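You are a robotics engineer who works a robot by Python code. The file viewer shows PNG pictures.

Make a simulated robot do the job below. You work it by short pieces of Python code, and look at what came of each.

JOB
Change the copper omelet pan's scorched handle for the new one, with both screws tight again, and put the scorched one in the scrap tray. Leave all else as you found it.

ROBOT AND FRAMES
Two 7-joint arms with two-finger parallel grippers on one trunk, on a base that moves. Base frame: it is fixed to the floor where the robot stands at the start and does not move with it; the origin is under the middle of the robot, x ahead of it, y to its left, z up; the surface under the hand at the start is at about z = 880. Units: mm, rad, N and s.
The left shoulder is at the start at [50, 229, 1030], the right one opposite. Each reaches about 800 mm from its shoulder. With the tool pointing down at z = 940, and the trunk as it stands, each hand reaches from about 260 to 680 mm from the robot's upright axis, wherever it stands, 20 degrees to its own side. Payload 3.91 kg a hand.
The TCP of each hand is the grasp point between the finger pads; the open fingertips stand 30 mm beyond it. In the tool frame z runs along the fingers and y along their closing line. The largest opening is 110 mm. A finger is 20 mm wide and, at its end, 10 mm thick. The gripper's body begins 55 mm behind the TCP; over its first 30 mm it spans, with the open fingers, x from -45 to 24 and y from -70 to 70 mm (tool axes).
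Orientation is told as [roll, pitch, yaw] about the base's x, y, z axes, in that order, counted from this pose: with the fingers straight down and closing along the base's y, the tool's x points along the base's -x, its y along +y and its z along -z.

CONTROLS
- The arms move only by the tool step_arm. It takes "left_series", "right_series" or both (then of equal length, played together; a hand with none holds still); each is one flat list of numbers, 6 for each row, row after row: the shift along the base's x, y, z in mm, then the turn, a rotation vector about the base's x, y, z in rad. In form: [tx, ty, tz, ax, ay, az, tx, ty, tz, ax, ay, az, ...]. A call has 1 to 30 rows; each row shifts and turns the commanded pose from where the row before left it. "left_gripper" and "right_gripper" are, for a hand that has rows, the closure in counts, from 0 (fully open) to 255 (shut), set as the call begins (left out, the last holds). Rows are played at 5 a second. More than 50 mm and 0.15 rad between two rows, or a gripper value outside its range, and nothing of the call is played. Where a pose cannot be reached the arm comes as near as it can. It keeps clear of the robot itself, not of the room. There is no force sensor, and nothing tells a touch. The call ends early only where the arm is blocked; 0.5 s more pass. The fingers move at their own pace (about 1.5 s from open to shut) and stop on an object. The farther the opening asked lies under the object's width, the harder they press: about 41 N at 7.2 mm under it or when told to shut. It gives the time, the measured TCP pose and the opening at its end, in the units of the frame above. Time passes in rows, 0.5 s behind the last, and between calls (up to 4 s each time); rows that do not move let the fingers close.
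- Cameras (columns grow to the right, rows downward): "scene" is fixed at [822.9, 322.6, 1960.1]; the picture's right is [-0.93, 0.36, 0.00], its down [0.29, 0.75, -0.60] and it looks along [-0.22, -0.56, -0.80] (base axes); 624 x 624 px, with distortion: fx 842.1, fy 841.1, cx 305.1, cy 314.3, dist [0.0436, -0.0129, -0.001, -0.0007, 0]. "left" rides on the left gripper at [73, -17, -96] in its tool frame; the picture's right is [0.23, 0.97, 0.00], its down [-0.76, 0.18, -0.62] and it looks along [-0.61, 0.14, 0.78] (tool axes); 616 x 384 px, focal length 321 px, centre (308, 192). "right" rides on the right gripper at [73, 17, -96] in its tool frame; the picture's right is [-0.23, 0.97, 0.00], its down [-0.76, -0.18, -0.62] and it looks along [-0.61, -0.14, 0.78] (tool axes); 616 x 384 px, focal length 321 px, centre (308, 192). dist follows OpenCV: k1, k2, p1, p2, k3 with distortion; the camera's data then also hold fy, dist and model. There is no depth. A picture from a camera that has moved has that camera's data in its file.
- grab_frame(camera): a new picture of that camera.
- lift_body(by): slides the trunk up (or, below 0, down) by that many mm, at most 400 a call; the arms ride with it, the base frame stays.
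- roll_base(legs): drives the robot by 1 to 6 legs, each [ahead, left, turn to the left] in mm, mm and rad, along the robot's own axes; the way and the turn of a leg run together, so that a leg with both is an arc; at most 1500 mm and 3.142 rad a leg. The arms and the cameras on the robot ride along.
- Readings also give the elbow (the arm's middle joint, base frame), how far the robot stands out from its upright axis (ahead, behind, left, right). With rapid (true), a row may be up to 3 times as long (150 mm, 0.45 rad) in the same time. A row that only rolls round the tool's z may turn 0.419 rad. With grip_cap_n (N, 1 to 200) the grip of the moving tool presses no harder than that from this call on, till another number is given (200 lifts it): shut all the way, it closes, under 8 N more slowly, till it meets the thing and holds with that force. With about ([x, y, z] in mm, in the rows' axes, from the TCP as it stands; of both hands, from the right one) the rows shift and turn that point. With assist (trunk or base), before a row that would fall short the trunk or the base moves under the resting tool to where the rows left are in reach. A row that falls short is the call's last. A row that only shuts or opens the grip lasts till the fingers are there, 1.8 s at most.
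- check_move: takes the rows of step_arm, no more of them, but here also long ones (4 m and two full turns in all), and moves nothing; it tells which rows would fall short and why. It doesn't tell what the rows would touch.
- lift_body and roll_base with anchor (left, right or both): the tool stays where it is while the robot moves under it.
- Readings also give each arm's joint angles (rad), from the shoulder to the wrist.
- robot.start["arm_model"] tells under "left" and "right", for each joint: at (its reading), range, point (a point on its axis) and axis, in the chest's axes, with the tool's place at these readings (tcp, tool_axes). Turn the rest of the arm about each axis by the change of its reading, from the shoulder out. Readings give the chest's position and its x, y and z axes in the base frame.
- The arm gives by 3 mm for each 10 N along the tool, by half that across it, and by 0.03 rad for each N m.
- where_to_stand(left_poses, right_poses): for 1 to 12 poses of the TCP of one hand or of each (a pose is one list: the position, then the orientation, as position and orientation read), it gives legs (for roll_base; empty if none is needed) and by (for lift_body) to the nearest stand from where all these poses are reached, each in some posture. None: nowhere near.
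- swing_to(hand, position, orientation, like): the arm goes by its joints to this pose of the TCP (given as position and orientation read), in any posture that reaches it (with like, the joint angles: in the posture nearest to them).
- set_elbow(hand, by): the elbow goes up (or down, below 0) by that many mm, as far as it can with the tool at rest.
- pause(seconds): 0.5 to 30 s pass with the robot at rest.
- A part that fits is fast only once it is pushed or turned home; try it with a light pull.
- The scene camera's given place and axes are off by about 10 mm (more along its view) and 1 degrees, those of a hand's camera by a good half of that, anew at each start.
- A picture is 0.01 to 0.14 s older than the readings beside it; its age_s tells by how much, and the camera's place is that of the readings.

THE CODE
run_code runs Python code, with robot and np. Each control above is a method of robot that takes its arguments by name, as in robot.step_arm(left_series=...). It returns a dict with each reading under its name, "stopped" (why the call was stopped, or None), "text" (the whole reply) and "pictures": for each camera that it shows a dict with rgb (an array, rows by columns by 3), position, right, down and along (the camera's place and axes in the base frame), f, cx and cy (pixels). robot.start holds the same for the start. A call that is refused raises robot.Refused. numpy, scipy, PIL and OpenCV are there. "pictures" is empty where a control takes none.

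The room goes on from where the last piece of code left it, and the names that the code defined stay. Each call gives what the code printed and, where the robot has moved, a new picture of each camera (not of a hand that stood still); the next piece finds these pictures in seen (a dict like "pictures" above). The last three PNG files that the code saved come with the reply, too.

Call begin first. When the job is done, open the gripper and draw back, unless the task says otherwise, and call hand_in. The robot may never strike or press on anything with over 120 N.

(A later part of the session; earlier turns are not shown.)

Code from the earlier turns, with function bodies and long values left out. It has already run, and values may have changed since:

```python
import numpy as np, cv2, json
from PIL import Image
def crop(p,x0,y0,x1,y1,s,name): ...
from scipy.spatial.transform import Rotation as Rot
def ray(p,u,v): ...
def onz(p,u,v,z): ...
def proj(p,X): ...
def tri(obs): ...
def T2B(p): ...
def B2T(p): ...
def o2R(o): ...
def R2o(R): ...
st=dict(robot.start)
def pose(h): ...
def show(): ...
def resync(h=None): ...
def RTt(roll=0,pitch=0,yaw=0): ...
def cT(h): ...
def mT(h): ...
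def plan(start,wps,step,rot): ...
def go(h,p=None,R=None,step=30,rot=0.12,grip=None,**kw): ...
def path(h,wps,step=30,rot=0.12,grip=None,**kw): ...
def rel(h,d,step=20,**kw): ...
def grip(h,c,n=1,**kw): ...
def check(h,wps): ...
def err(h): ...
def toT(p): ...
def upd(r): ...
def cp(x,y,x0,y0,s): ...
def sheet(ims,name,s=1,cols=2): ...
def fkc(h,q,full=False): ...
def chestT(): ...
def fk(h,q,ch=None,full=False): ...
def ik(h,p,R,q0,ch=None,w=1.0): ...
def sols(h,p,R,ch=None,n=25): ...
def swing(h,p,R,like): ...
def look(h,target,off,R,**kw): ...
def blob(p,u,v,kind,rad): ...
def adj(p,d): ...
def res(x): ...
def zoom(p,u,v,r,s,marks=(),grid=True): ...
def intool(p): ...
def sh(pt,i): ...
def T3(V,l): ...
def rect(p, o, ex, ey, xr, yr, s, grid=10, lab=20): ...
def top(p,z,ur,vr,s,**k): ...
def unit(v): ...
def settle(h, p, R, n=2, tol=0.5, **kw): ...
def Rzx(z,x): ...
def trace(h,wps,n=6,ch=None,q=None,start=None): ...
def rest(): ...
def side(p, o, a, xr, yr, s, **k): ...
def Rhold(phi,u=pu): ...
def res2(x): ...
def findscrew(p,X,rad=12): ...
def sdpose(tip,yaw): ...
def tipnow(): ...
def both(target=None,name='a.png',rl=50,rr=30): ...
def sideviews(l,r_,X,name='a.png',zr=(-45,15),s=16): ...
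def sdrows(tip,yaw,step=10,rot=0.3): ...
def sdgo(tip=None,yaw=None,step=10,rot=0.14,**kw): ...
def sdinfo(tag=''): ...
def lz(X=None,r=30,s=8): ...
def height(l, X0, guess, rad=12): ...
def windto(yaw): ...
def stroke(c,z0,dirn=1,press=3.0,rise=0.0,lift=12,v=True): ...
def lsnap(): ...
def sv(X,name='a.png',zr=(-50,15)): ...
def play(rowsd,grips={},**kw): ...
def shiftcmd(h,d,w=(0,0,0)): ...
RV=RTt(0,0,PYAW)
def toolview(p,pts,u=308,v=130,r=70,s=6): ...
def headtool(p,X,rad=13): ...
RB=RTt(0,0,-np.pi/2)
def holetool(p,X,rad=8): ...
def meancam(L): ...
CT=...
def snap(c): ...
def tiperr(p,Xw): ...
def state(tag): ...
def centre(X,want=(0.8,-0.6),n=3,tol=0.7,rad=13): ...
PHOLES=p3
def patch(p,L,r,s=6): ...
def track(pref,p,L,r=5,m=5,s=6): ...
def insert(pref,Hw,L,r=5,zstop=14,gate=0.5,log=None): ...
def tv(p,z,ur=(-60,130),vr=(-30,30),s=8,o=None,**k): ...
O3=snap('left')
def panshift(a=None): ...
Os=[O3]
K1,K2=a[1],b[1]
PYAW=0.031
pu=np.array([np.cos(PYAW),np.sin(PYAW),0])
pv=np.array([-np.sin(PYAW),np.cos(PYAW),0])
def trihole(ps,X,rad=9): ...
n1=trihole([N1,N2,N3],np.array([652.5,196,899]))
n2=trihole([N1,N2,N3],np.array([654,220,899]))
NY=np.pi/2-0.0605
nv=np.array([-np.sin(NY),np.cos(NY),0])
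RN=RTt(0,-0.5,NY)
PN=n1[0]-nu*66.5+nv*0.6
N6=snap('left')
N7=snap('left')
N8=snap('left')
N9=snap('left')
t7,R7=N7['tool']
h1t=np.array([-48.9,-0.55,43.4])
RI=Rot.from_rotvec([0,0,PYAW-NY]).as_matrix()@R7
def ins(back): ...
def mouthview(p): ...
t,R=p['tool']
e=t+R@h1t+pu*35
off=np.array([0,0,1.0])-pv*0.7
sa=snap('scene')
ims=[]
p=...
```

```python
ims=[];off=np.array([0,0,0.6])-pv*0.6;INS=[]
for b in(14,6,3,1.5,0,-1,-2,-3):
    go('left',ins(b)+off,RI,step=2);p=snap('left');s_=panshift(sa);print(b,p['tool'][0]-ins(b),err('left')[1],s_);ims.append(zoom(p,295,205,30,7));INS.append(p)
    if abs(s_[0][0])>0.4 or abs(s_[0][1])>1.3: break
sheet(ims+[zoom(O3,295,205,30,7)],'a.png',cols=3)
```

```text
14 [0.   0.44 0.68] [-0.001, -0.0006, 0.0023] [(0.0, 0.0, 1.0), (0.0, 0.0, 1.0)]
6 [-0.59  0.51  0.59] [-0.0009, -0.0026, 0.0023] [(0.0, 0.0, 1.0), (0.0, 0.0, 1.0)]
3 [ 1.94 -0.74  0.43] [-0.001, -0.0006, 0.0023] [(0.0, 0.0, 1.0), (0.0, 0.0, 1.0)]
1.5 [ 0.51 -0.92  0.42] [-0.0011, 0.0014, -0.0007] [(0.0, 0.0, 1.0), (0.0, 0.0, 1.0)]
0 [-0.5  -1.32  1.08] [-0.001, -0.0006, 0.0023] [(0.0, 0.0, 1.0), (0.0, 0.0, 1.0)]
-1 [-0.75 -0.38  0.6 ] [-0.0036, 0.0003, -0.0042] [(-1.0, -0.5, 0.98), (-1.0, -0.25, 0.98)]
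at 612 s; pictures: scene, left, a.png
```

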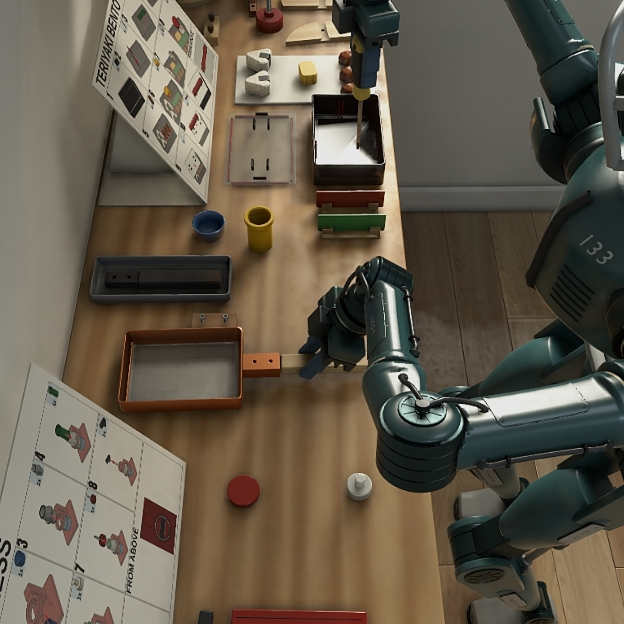

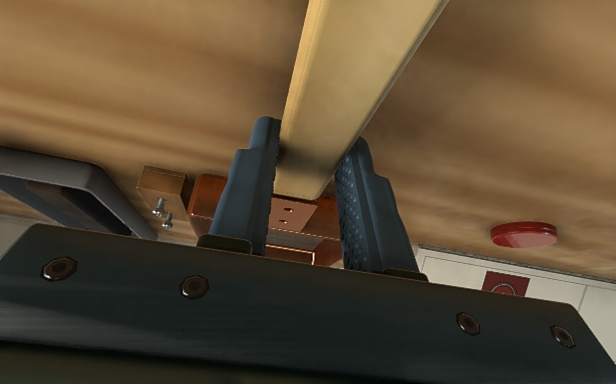

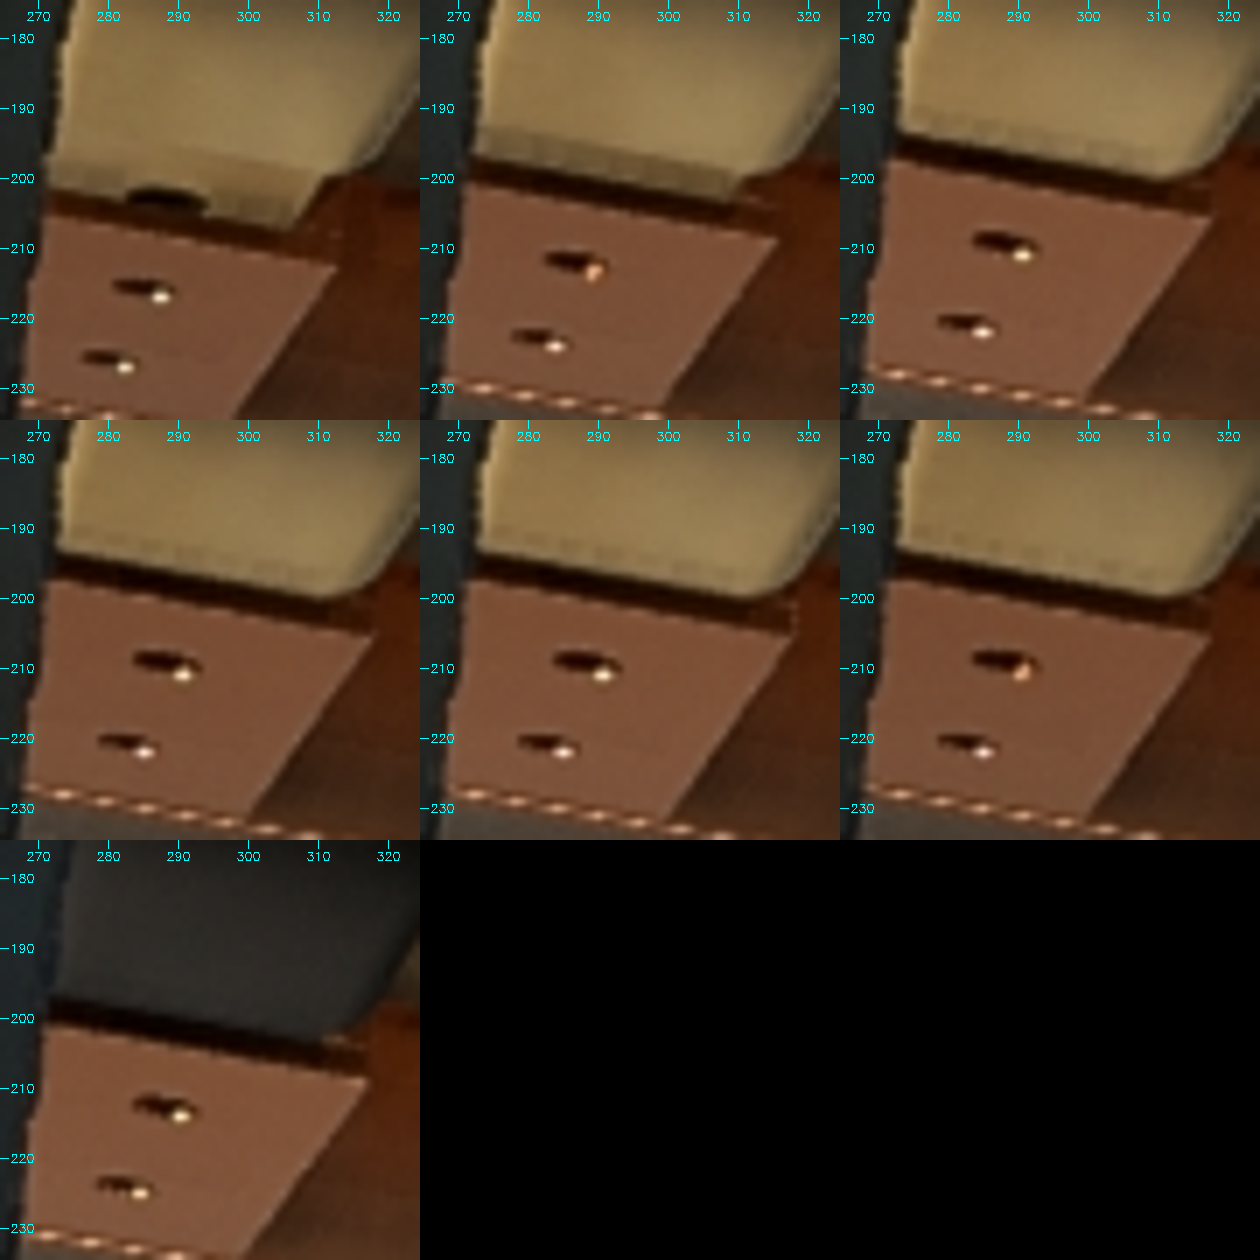

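```python
rel('left',-pu*0.5);grip('left',150,n=4);rel('left',[0,0,60],step=10);grip('left',60,n=2)
Rd=RTt(0,0.35,PYAW);DV=[]
for X in(K1+[1.5,0,0],K2+[1.5,0,0]):
    t=np.r_[X[:2],1075]-Rd@CT['left']['position'];go('left',t+[0,0,10],Rd,step=15);go('left',t,Rd);rest();DV.append(snap('left'));print(DV[-1]['position'])
a=holetool(DV[0],K1+[1.5,0,0],9);b=holetool(DV[1],K2+[1.5,0,0],9);print(a,b)
def bright(im,g=0.55): return (255*(im/255.)**g).astype('u1')
sheet([bright(tv(p,913.2,(-25,45),(-18,18),20,o=a[1],grid=2,lab=10)) for p in DV],'a.png',cols=1)
```

```text
[ 711.32 -106.34 1072.86]
  >> left hand out of reach, approached as far as the arm can: row 2 (row 2: the arm is stretched; short by 10.0 mm and 0.0 rad)
  >> left hand out of reach, approached as far as the arm can: row 1 (row 1: the arm is stretched; short by 10.0 mm and 0.0 rad)
[ 727.   -105.32 1079.78]
(array([ 17.41, -18.91,  50.51]), array([ 711.93, -107.3 ,  913.2 ]), array([278.9,  82. ]), np.float64(4.0)) (array([  7.39, -18.93,  54.23]), array([ 735.77, -106.4 ,  913.2 ]), array([275.8,  98.9]), np.float64(3.3))
at 622 s; pictures: scene, left, a.png
```

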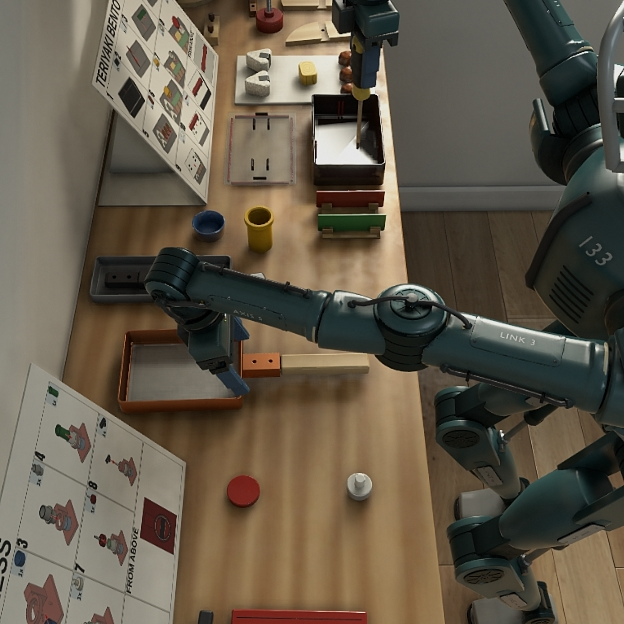

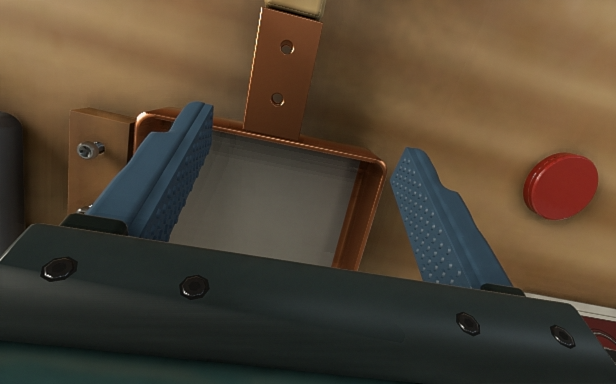

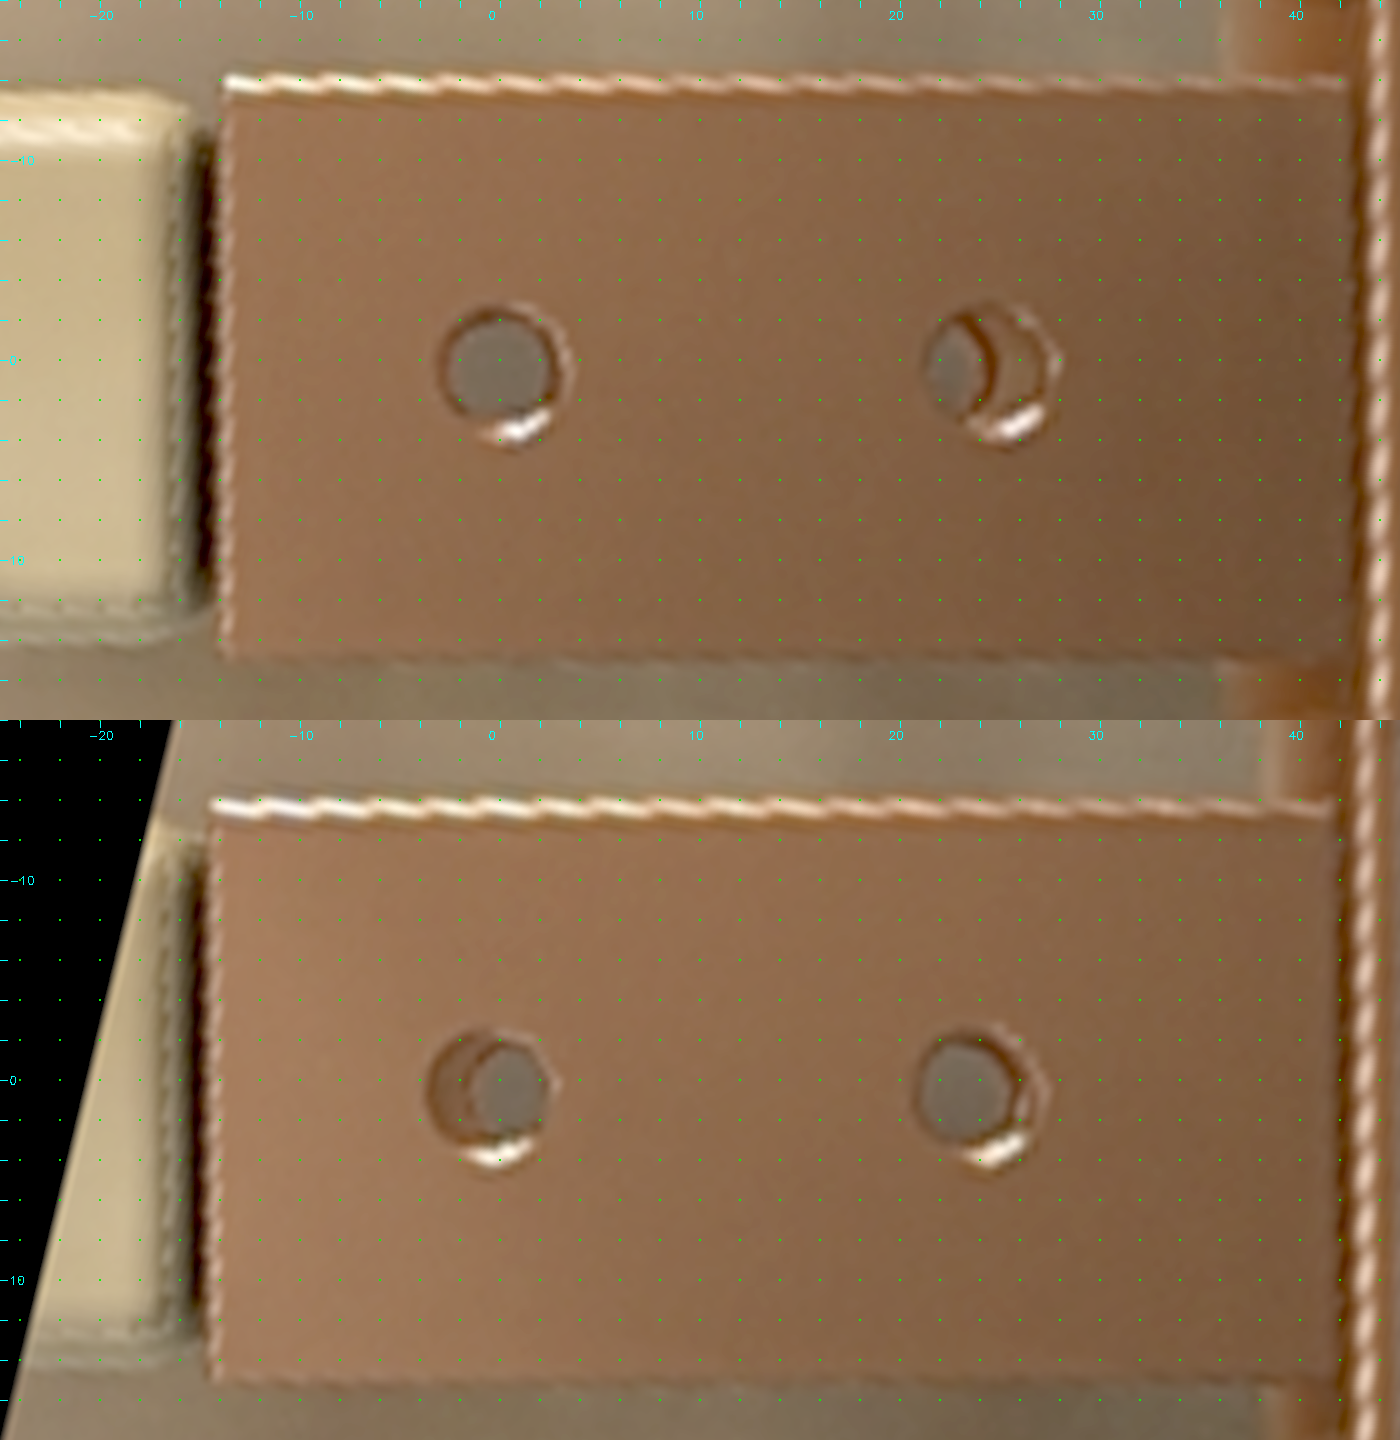

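```python
K1,K2=np.array([711.7,-107.0,913.2]),np.array([735.9,-106.2,913.2])
go('left',[700,-60,1030],RTt(0,0,-0.5),grip=204)
r=upd(robot.roll_base(legs=[[10,-150,0]]));resync();show()
def pickfromblock(X):
    go('left',[X[0],X[1],985],RB,step=15,rot=0.14,grip=204)
    go('left',[X[0],X[1],950],RB,step=8)
    centre(X,n=2,rad=12)
    z=snap('left')['tool'][0][2];rel('left',[0,0,937-z],step=3);centre(X,n=2,rad=13)
    z=snap('left')['tool'][0][2];rel('left',[0,0,933.8-z],step=2);centre(X,n=3,rad=13,tol=0.6)
    p=snap('left');print(p['tool'][0],err('left'),headtool(p,X));return p
p=pickfromblock(np.array([819.3,-193.2,909.9]))
Image.fromarray(toolview(p,[[0.8,-0.6,24.2]],v=150,r=50,s=8)).save('a.png')
```

```text
left T [ 711.87 -208.61 1029.6 ] rpyT [0.003, 0.001, -0.498] open 22.1 q [1.768, 0.353, -1.67, 1.417, 1.756, -1.573, 0.557] elbT [ 547.33   42.89 1219.2 ]
right T [ 584.9  -550.38 1230.6 ] rpyT [0.001, 0.006, 0.307] open 32.4 q [2.41, 0.948, -1.798, 1.737, 2.14, -1.944, 0.532] elbT [ 389.98 -744.44 1303.7 ]
t 625.5 baseT [ 200.4 -274.3] 0.0 chest [94.7, -329.8, 1159.4] out [555.0, 295.0, 381.0, 536.0]
head in tool (array([ 1.03, -0.02, 40.34]), array([ 818.71, -193.44,  909.9 ]), array([310.1, 131.3]), np.float64(8.7))
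head in tool (array([ 1.15, -0.47, 26.7 ]), array([ 819.16, -193.3 ,  909.9 ]), array([309.4, 145.3]), np.float64(8.4))
head in tool (array([-0.42, -0.47, 24.39]), array([ 818.93, -193.9 ,  909.9 ]), array([308.6, 150.9]), np.float64(8.7))
head in tool (array([ 0.82,  0.37, 23.74]), array([ 818.67, -193.29,  909.9 ]), array([311.1, 149.7]), np.float64(8.8))
head in tool (array([ 1.21, -0.67, 23.7 ]), array([ 819.03, -193.54,  909.9 ]), array([309. , 148.6]), np.float64(8.9))
[ 819.79 -194.8   933.59] (array([-0.82, -0.95, -0.7 ]), [0.0025, 0.0041, -0.002]) (array([ 1.21, -0.65, 23.7 ]), array([ 819.04, -193.54,  909.9 ]), array([309.1, 148.6]), np.float64(8.8))
at 634 s; pictures: scene, right, left, a.png
```

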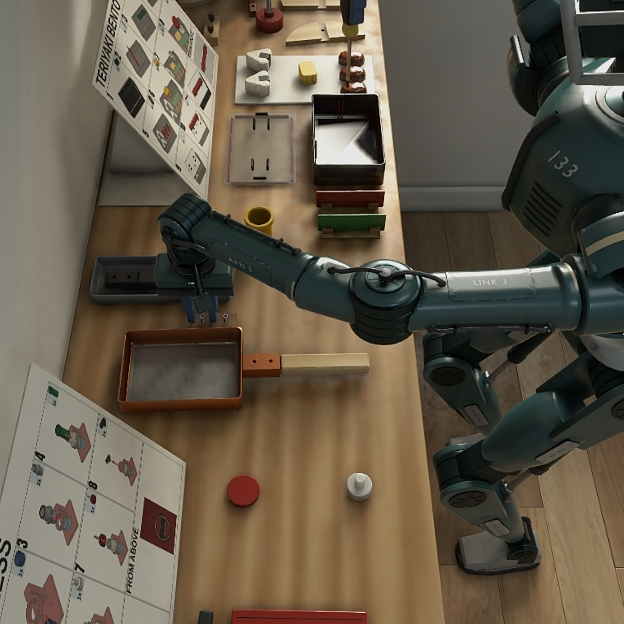

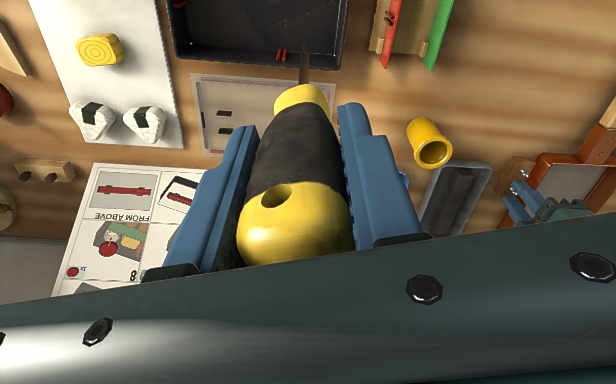

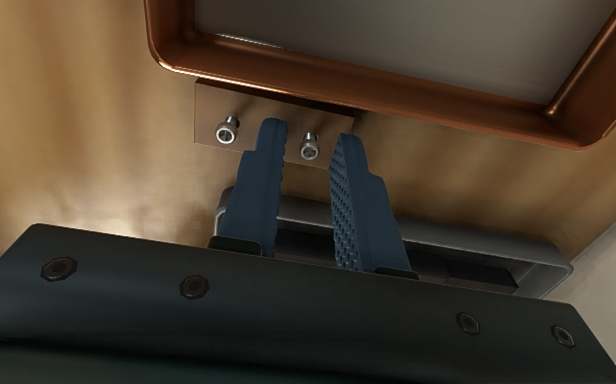

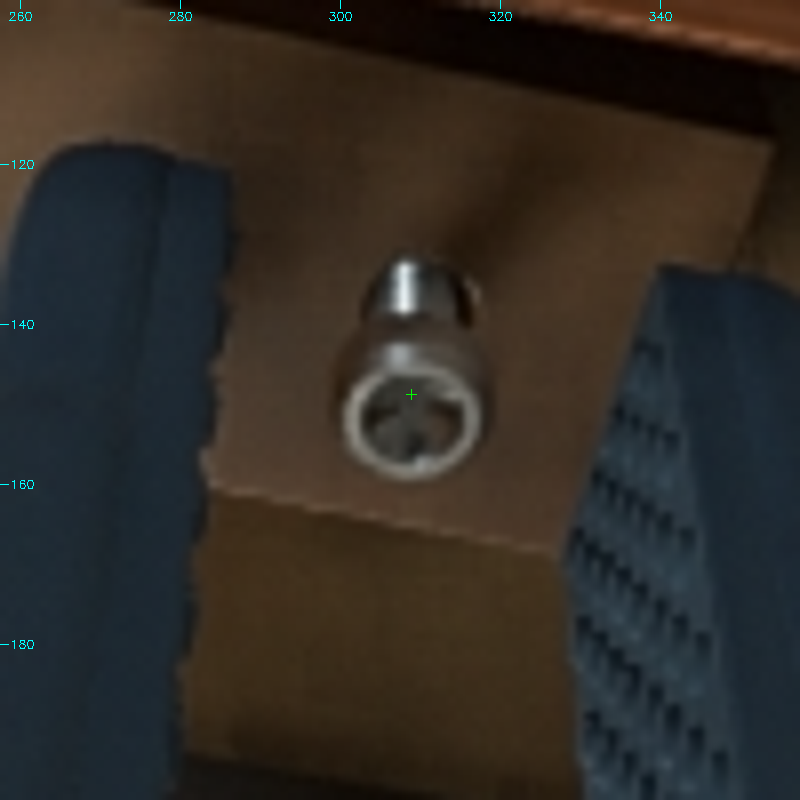

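```python
grip('left',255,n=7,grip_cap_n=30);print(st['left_opening']);p1=snap('left')
rel('left',[0,0,16],step=2);rel('left',[0,0,40],step=8);p2=snap('left');print(st['left_opening'])
SCR=np.array([1.0,-0.63,48.])
go('left',K2+[0,0,35]-RV@SCR,RV,step=15);go('left',K2+[0,0,17]-RV@SCR,RV,step=6);rest();p=snap('left')
a=holetool(p,K2,9);b=holetool(p,K1,9);print(a,b,tiperr(p,a[1]))
sheet([toolview(q,[SCR],v=125,r=40,s=8) for q in(p1,p2,p,PHOLES)],'a.png')
```

```text
7.6
7.6
(array([ 1.57, -1.22, 63.38]), array([ 735.54, -107.8 ,  913.2 ]), array([307.8, 109.6]), np.float64(4.9)) (array([26.83, -1.01, 63.38]), array([ 710.29, -108.67,  913.2 ]), array([320.1,  62.4]), np.float64(4.3)) [ -0.54  -0.64 -15.38]
at 645 s; pictures: scene, left, a.png
```

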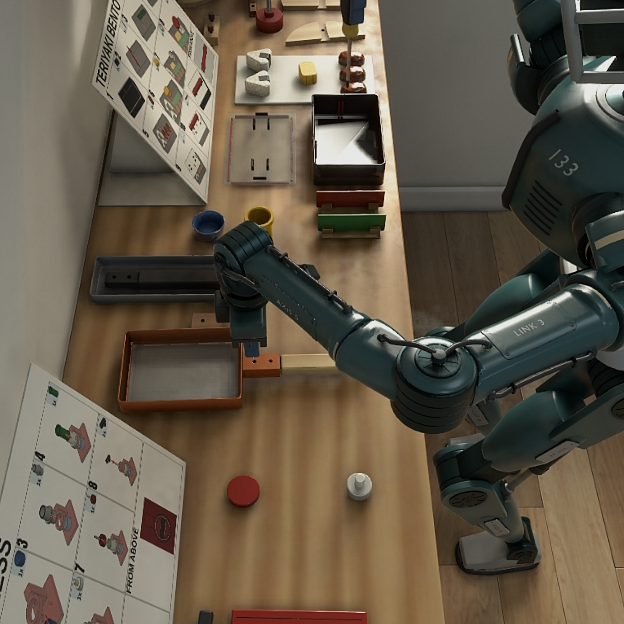

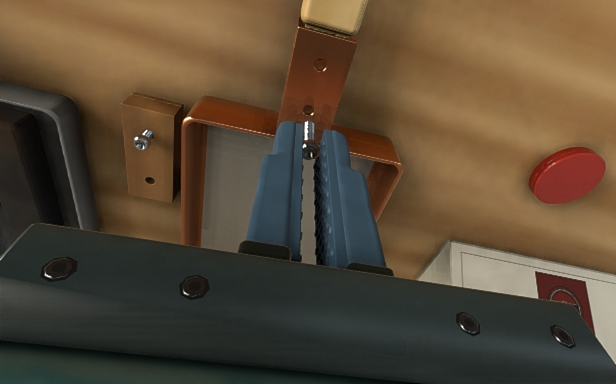

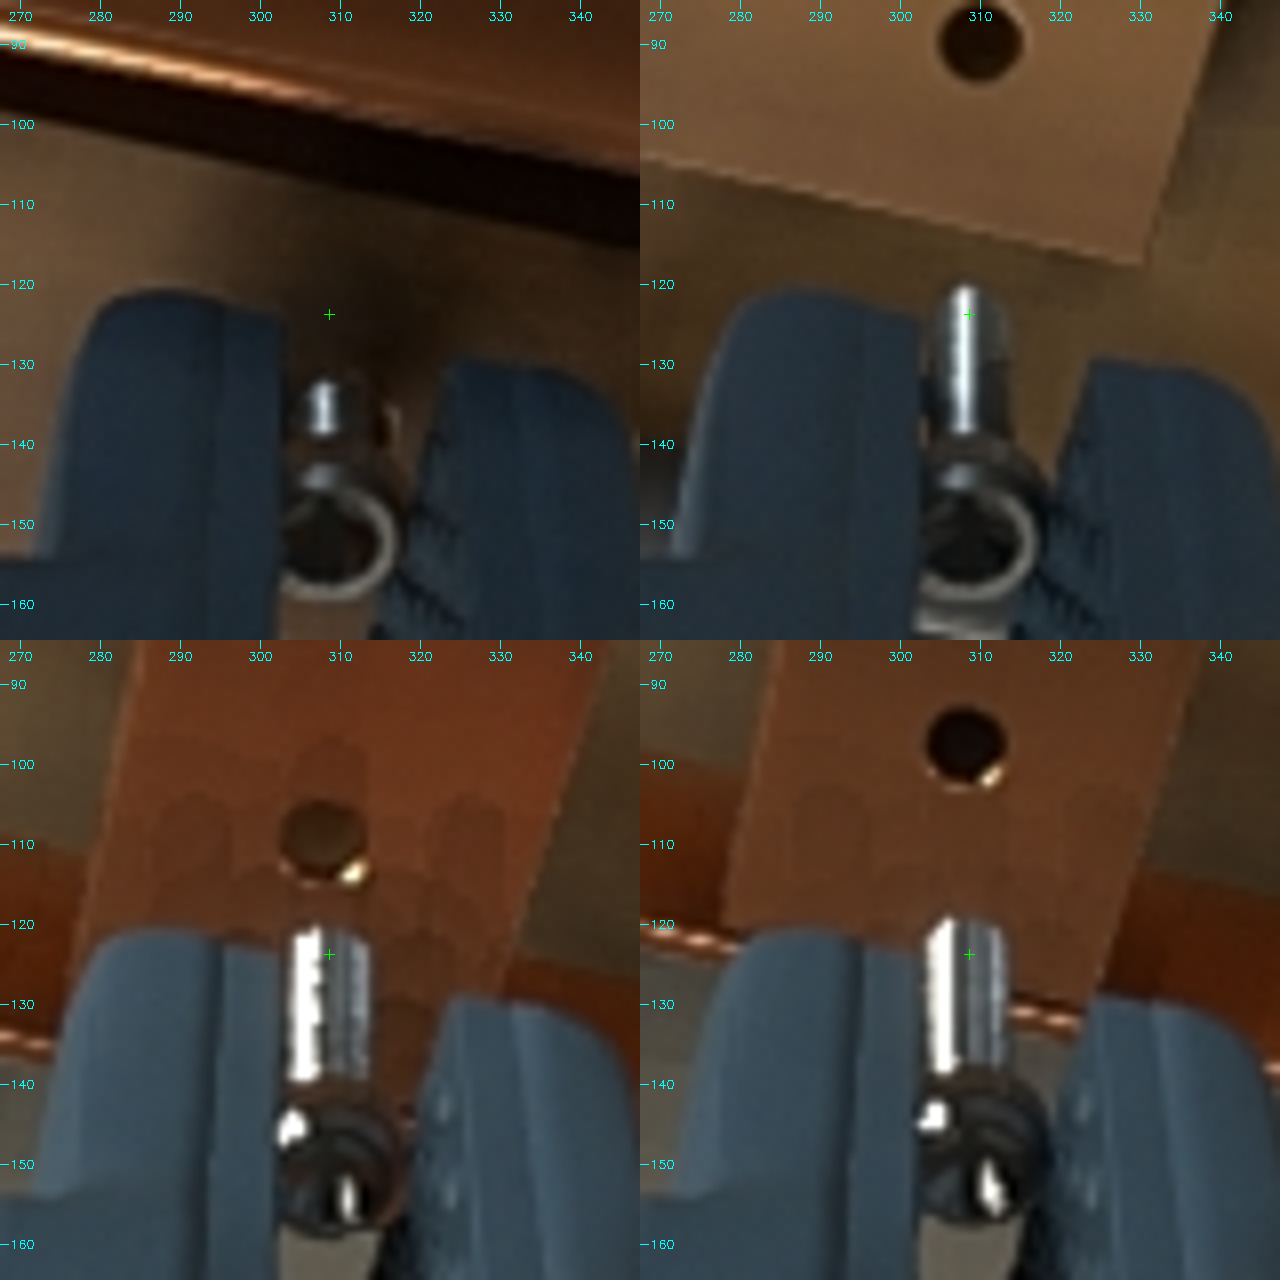

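```python
SCR=np.array([0.8,-0.55,47.5]);log=[]
Hw=onz(p,308,109.5,913.2)
ok=insert(p,Hw,Hw-pu*24.2,r=5,zstop=15,gate=0.45,log=log);print(ok)
sheet([toolview(q,[SCR],v=130,r=35,s=6) for q in log[-12:]],'a.png',cols=4)
```

```text
err [ -0.8   -0.62 -15.88] match 1.0 lag -1.6
err [  0.06  -0.12 -12.53] match 0.97 lag -1.0
err [ 0.14  0.57 -8.23] match 0.98 lag -1.3
err [ 0.86  0.56 -5.68] match 0.98 lag 0.2
err [-0.07 -0.67 -1.85] match 0.97 lag -0.5
err [ 0.14 -0.46 -1.83] match 0.95 lag -0.5
err [-0.02 -0.35 -1.83] match 0.96 lag -0.5
err [-0.18 -0.18 -1.88] match 0.96 lag 1.1
err [-0.54  0.13  1.5 ] match 0.96 lag -0.8
err [-0.24  0.78  1.9 ] match 0.96 lag 0.3
err [0.1  0.6  4.75] match 0.96 lag -1.1
err [0.71 0.02 7.07] match 0.92 lag -0.9
err [ 0.97 -0.81  8.67] match 0.95 lag 0.0
err [ 0.09 -0.83 11.82] match 0.92 lag -0.6
err [-0.07  0.63 14.07] match 0.92 lag -0.4
err [-0.29 -0.33 16.84] match 0.9 lag -0.6
True
at 655 s; pictures: scene, left, a.png
```

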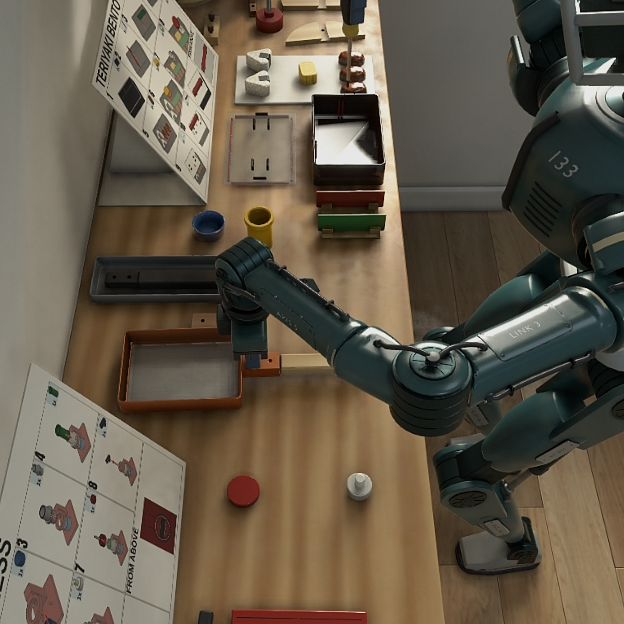

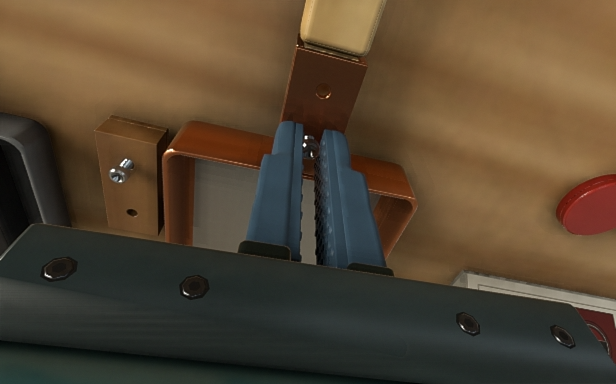

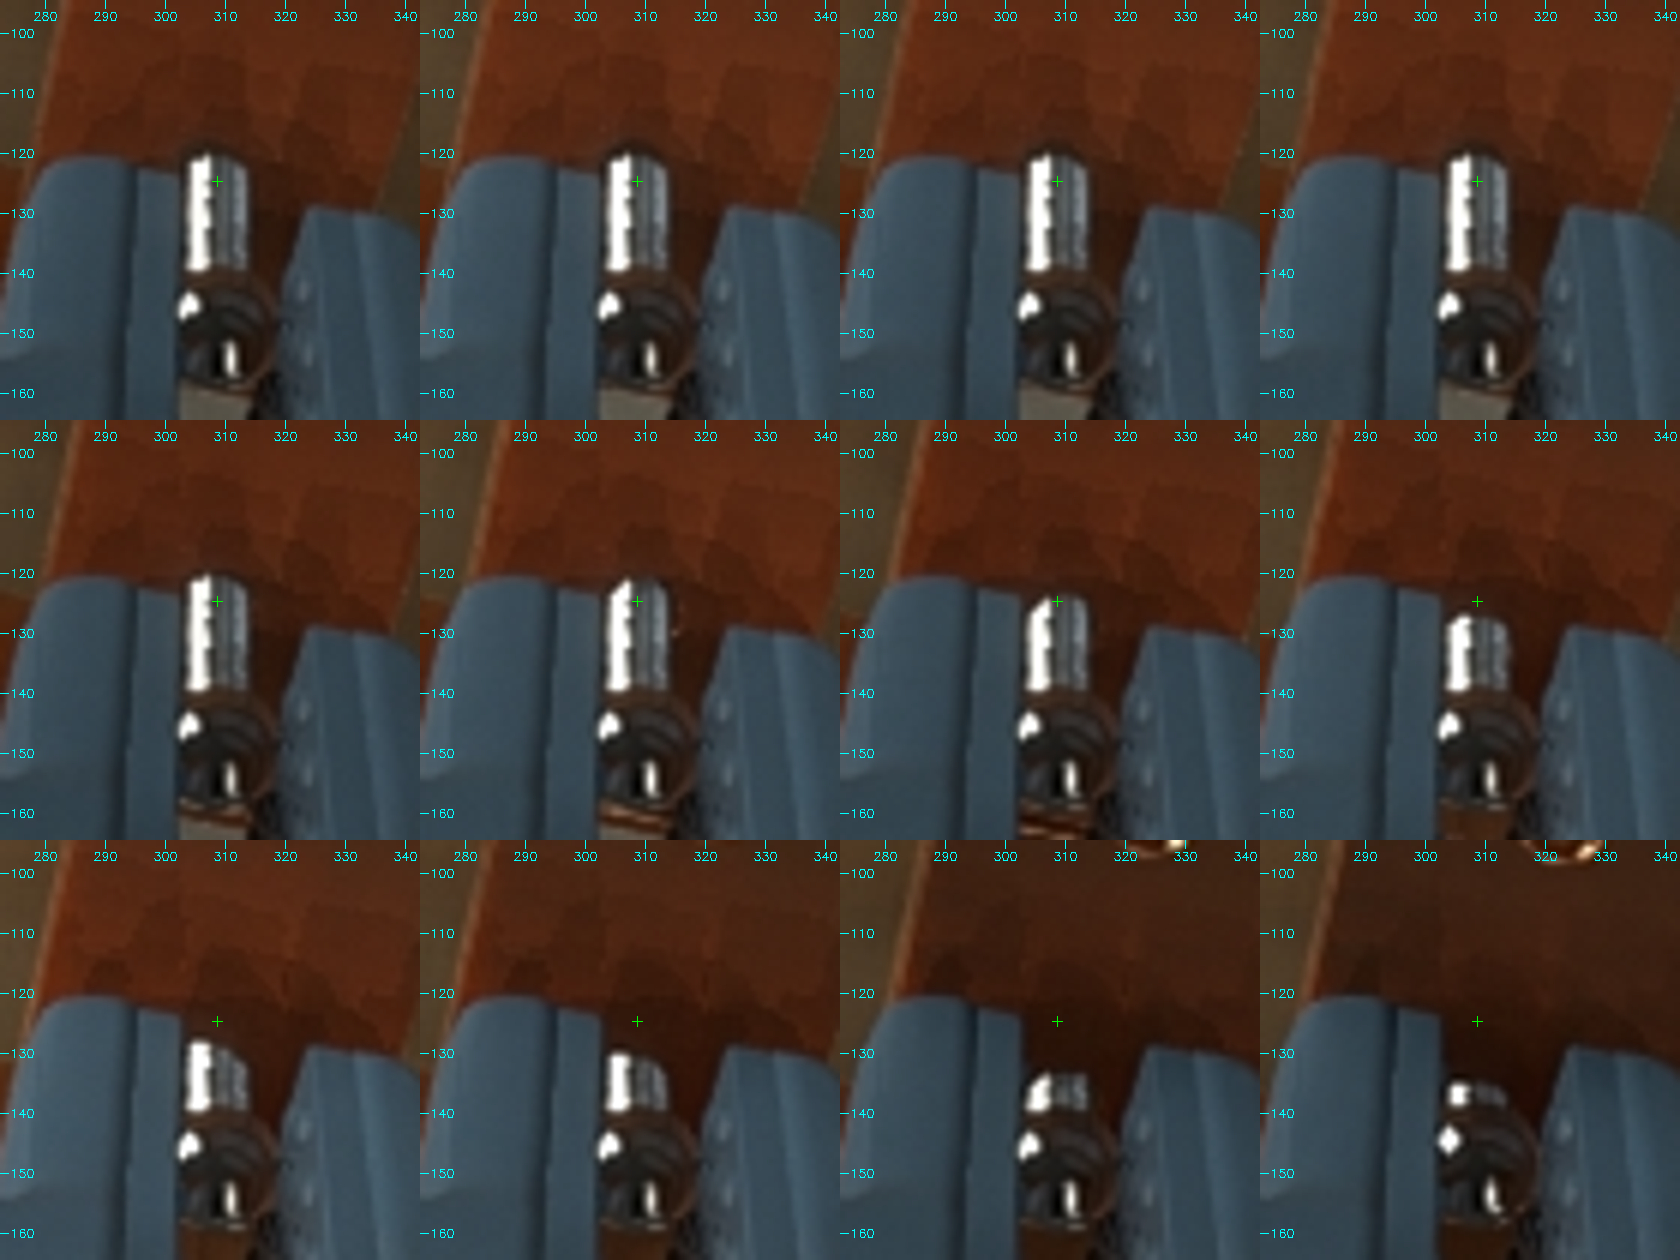

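```python
grip('left',204,n=4);pa=snap('left');print(headtool(pa,K2+[0,0,6]))
rel('left',[0,0,45],step=8);rest();pb=snap('left');print(headtool(pb,K2+[0,0,6]))
p=pickfromblock(np.array([782.8,-193.5,909.9]))
sheet([toolview(q,[[0.8,-0.6,24.2]],v=135,r=50,s=6) for q in(pa,pb,p)],'a.png',cols=3)
```

```text
(array([ 1.4 , -1.46, 24.91]), array([ 736.02, -107.04,  919.2 ]), array([307.4, 146.4]), np.float64(9.8))
(array([ 1.75, -0.23, 70.01]), array([ 736.02, -107.07,  919.2 ]), array([309.5, 104.6]), np.float64(8.4))
head in tool (array([ 0.52, -0.03, 41.93]), array([ 783.11, -193.12,  909.9 ]), array([309.8, 130.7]), np.float64(8.7))
head in tool (array([ 0.65,  0.5 , 25.13]), array([ 782.72, -193.83,  909.9 ]), array([311.3, 148.5]), np.float64(8.6))
head in tool (array([ 0.21, -0.46, 24.33]), array([ 782.62, -193.88,  909.9 ]), array([309. , 149.8]), np.float64(8.5))
head in tool (array([-0.05, -0.73, 23.23]), array([ 782.37, -193.4 ,  909.9 ]), array([308.3, 151.5]), np.float64(8.2))
head in tool (array([ 0.81, -0.54, 24.38]), array([ 782.63, -193.95,  909.9 ]), array([309.1, 148.6]), np.float64(8.6))
[ 783.22 -194.76  934.28] (array([-1.4 , -1.38, -0.9 ]), [0.0004, 0.0021, 0.002]) (array([ 0.84, -0.55, 24.38]), array([ 782.62, -193.92,  909.9 ]), array([309.1, 148.5]), np.float64(8.5))
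at 668 s; pictures: scene, left, a.png
```

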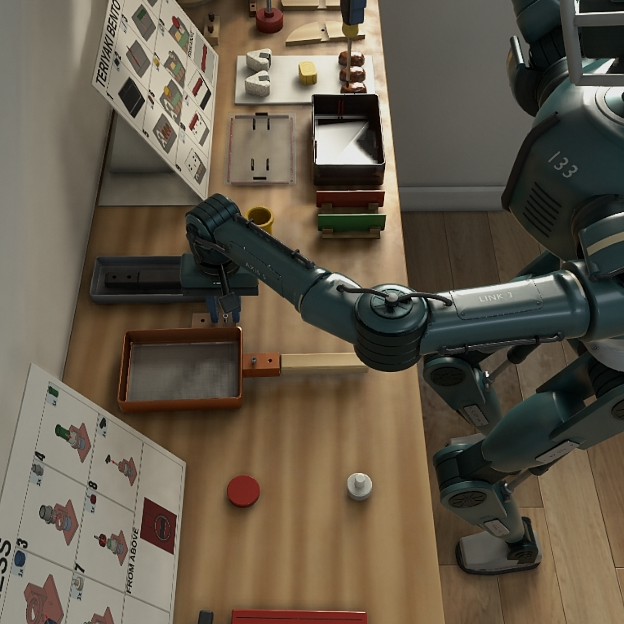

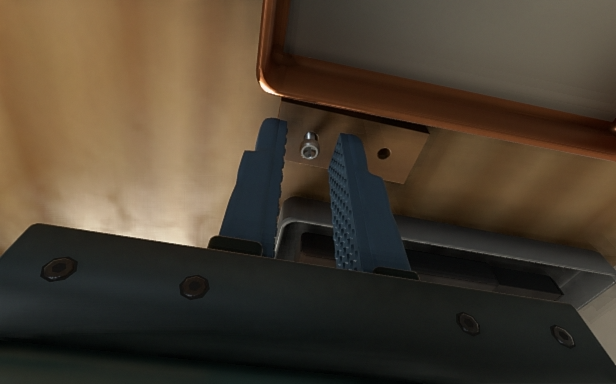

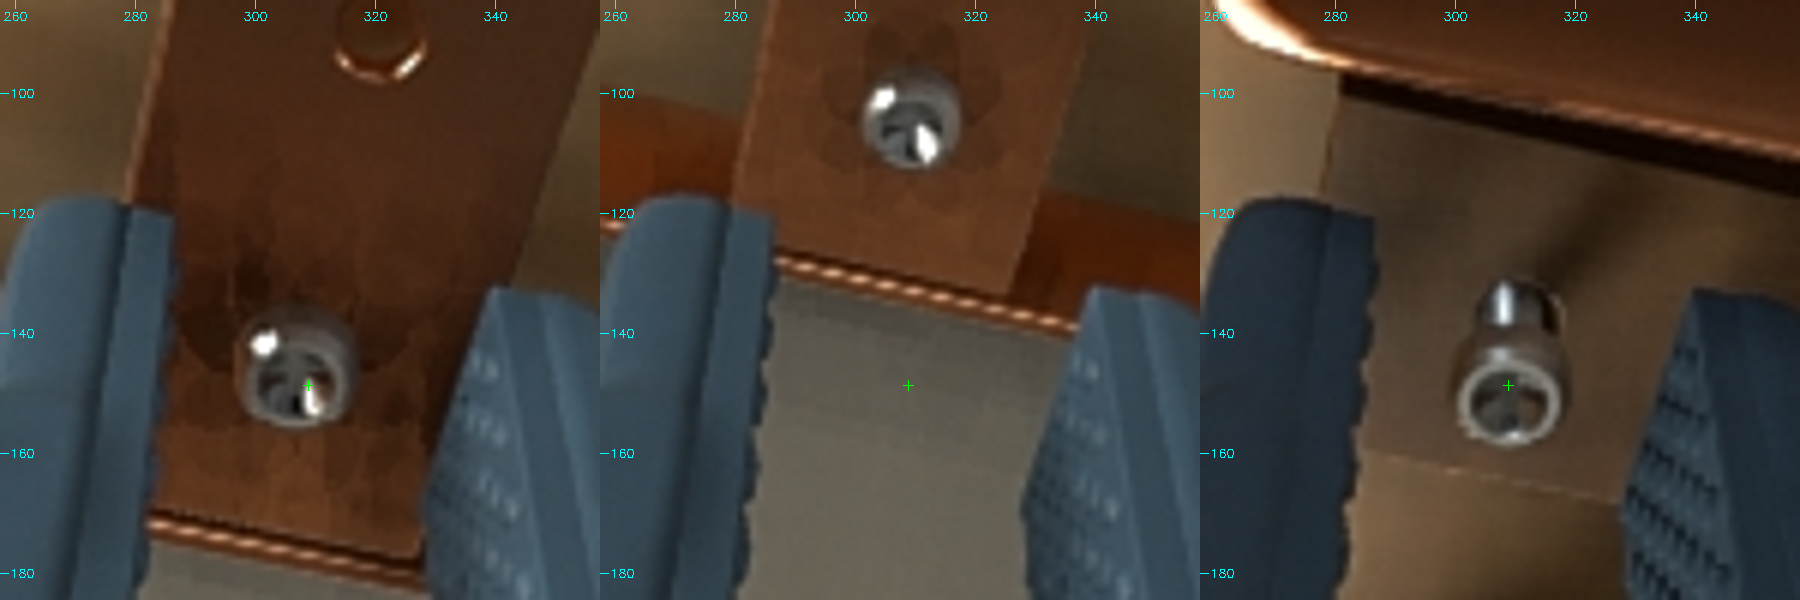

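```python
grip('left',255,n=7,grip_cap_n=30);print(st['left_opening']);p1=snap('left')
rel('left',[0,0,16],step=2);rel('left',[0,0,42],step=8);p2=snap('left');print(st['left_opening'])
SCR=np.array([1.0,-0.6,48.])
go('left',K1+[0,0,35]-RV@SCR,RV,step=15);go('left',K1+[0,0,17]-RV@SCR,RV,step=6);rest();p=snap('left')
a=holetool(p,K1,9);print(a,tiperr(p,a[1]))
sheet([toolview(q,[SCR],v=115,r=45,s=8) for q in(p,log[0])],'a.png')
```

```text
7.6
7.6
(array([ 1.11, -2.45, 64.89]), array([ 712.25, -107.99,  913.2 ]), array([305.4, 108.7]), np.float64(5.1)) [ -0.08  -1.85 -16.89]
at 679 s; pictures: scene, left, a.png
```

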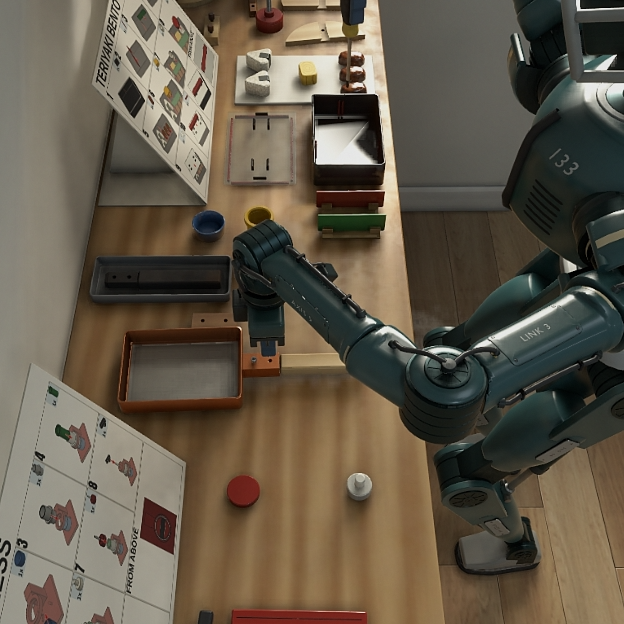

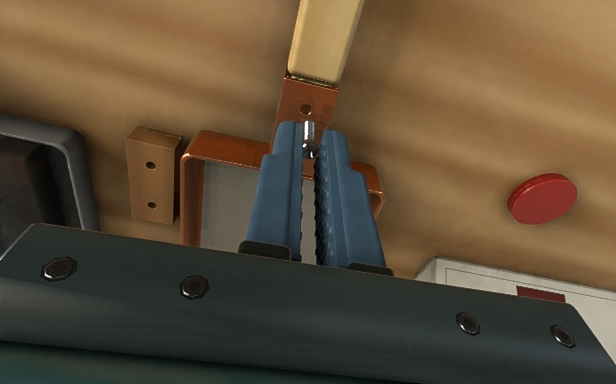

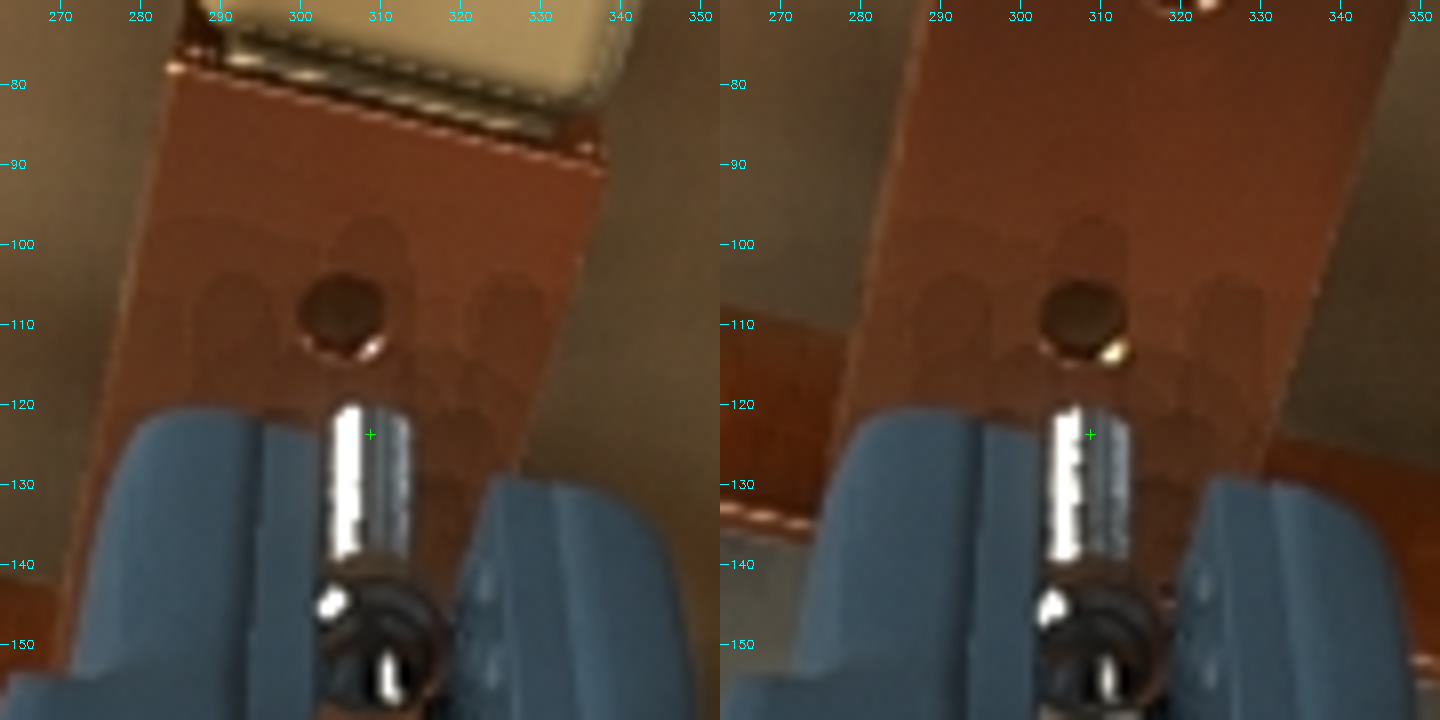

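```python
SCR=np.array([0.8,-0.6,47.9]);log=[]
Hw=onz(p,305.3,108.8,913.2)
ok=insert(p,Hw,Hw-pu*14.5+pv*12,r=4.5,zstop=15,gate=0.45,log=log);print(ok)
sheet([toolview(q,[SCR],v=125,r=35,s=6) for q in log[-12:]],'a.png',cols=4)
```

```text
err [ -0.19  -1.87 -16.99] match 1.0 lag -0.1
err [  0.48  -0.26 -12.99] match 0.96 lag -0.1
err [ 0.77  0.24 -8.94] match 0.92 lag -0.2
err [ 0.99  0.14 -5.5 ] match 0.94 lag 0.4
err [-0.57 -1.12 -1.16] match 0.91 lag -0.9
err [ 0.26 -0.8  -1.39] match 0.89 lag -0.7
err [ 0.41 -0.25 -1.39] match 0.93 lag -0.7
err [ 0.59  0.22 -1.84] match 0.92 lag -0.3
err [-0.5   0.94 -1.14] match 0.89 lag -1.0
err [ 0.37 -0.43 -1.91] match 0.9 lag -0.2
err [-0.07  0.31 -1.64] match 0.92 lag -0.5
err [-0.33  0.34 -1.14] match 0.92 lag 0.5
err [-0.49 -0.24  0.71] match 0.91 lag 0.2
err [-0.47  0.11  1.86] match 0.91 lag 0.5
err [ 0.26 -0.12  4.71] match 0.91 lag -0.8
err [-0.45  0.52  6.81] match 0.88 lag -0.4
err [-0.01 -0.91 10.36] match 0.88 lag -1.5
err [ 0.34 -0.34 11.51] match 0.84 lag -0.1
err [-0.02  0.42 13.76] match 0.8 lag 0.1
err [-0.53  0.22 16.81] match 0.73 lag -0.4
True
at 691 s; pictures: scene, left, a.png
```

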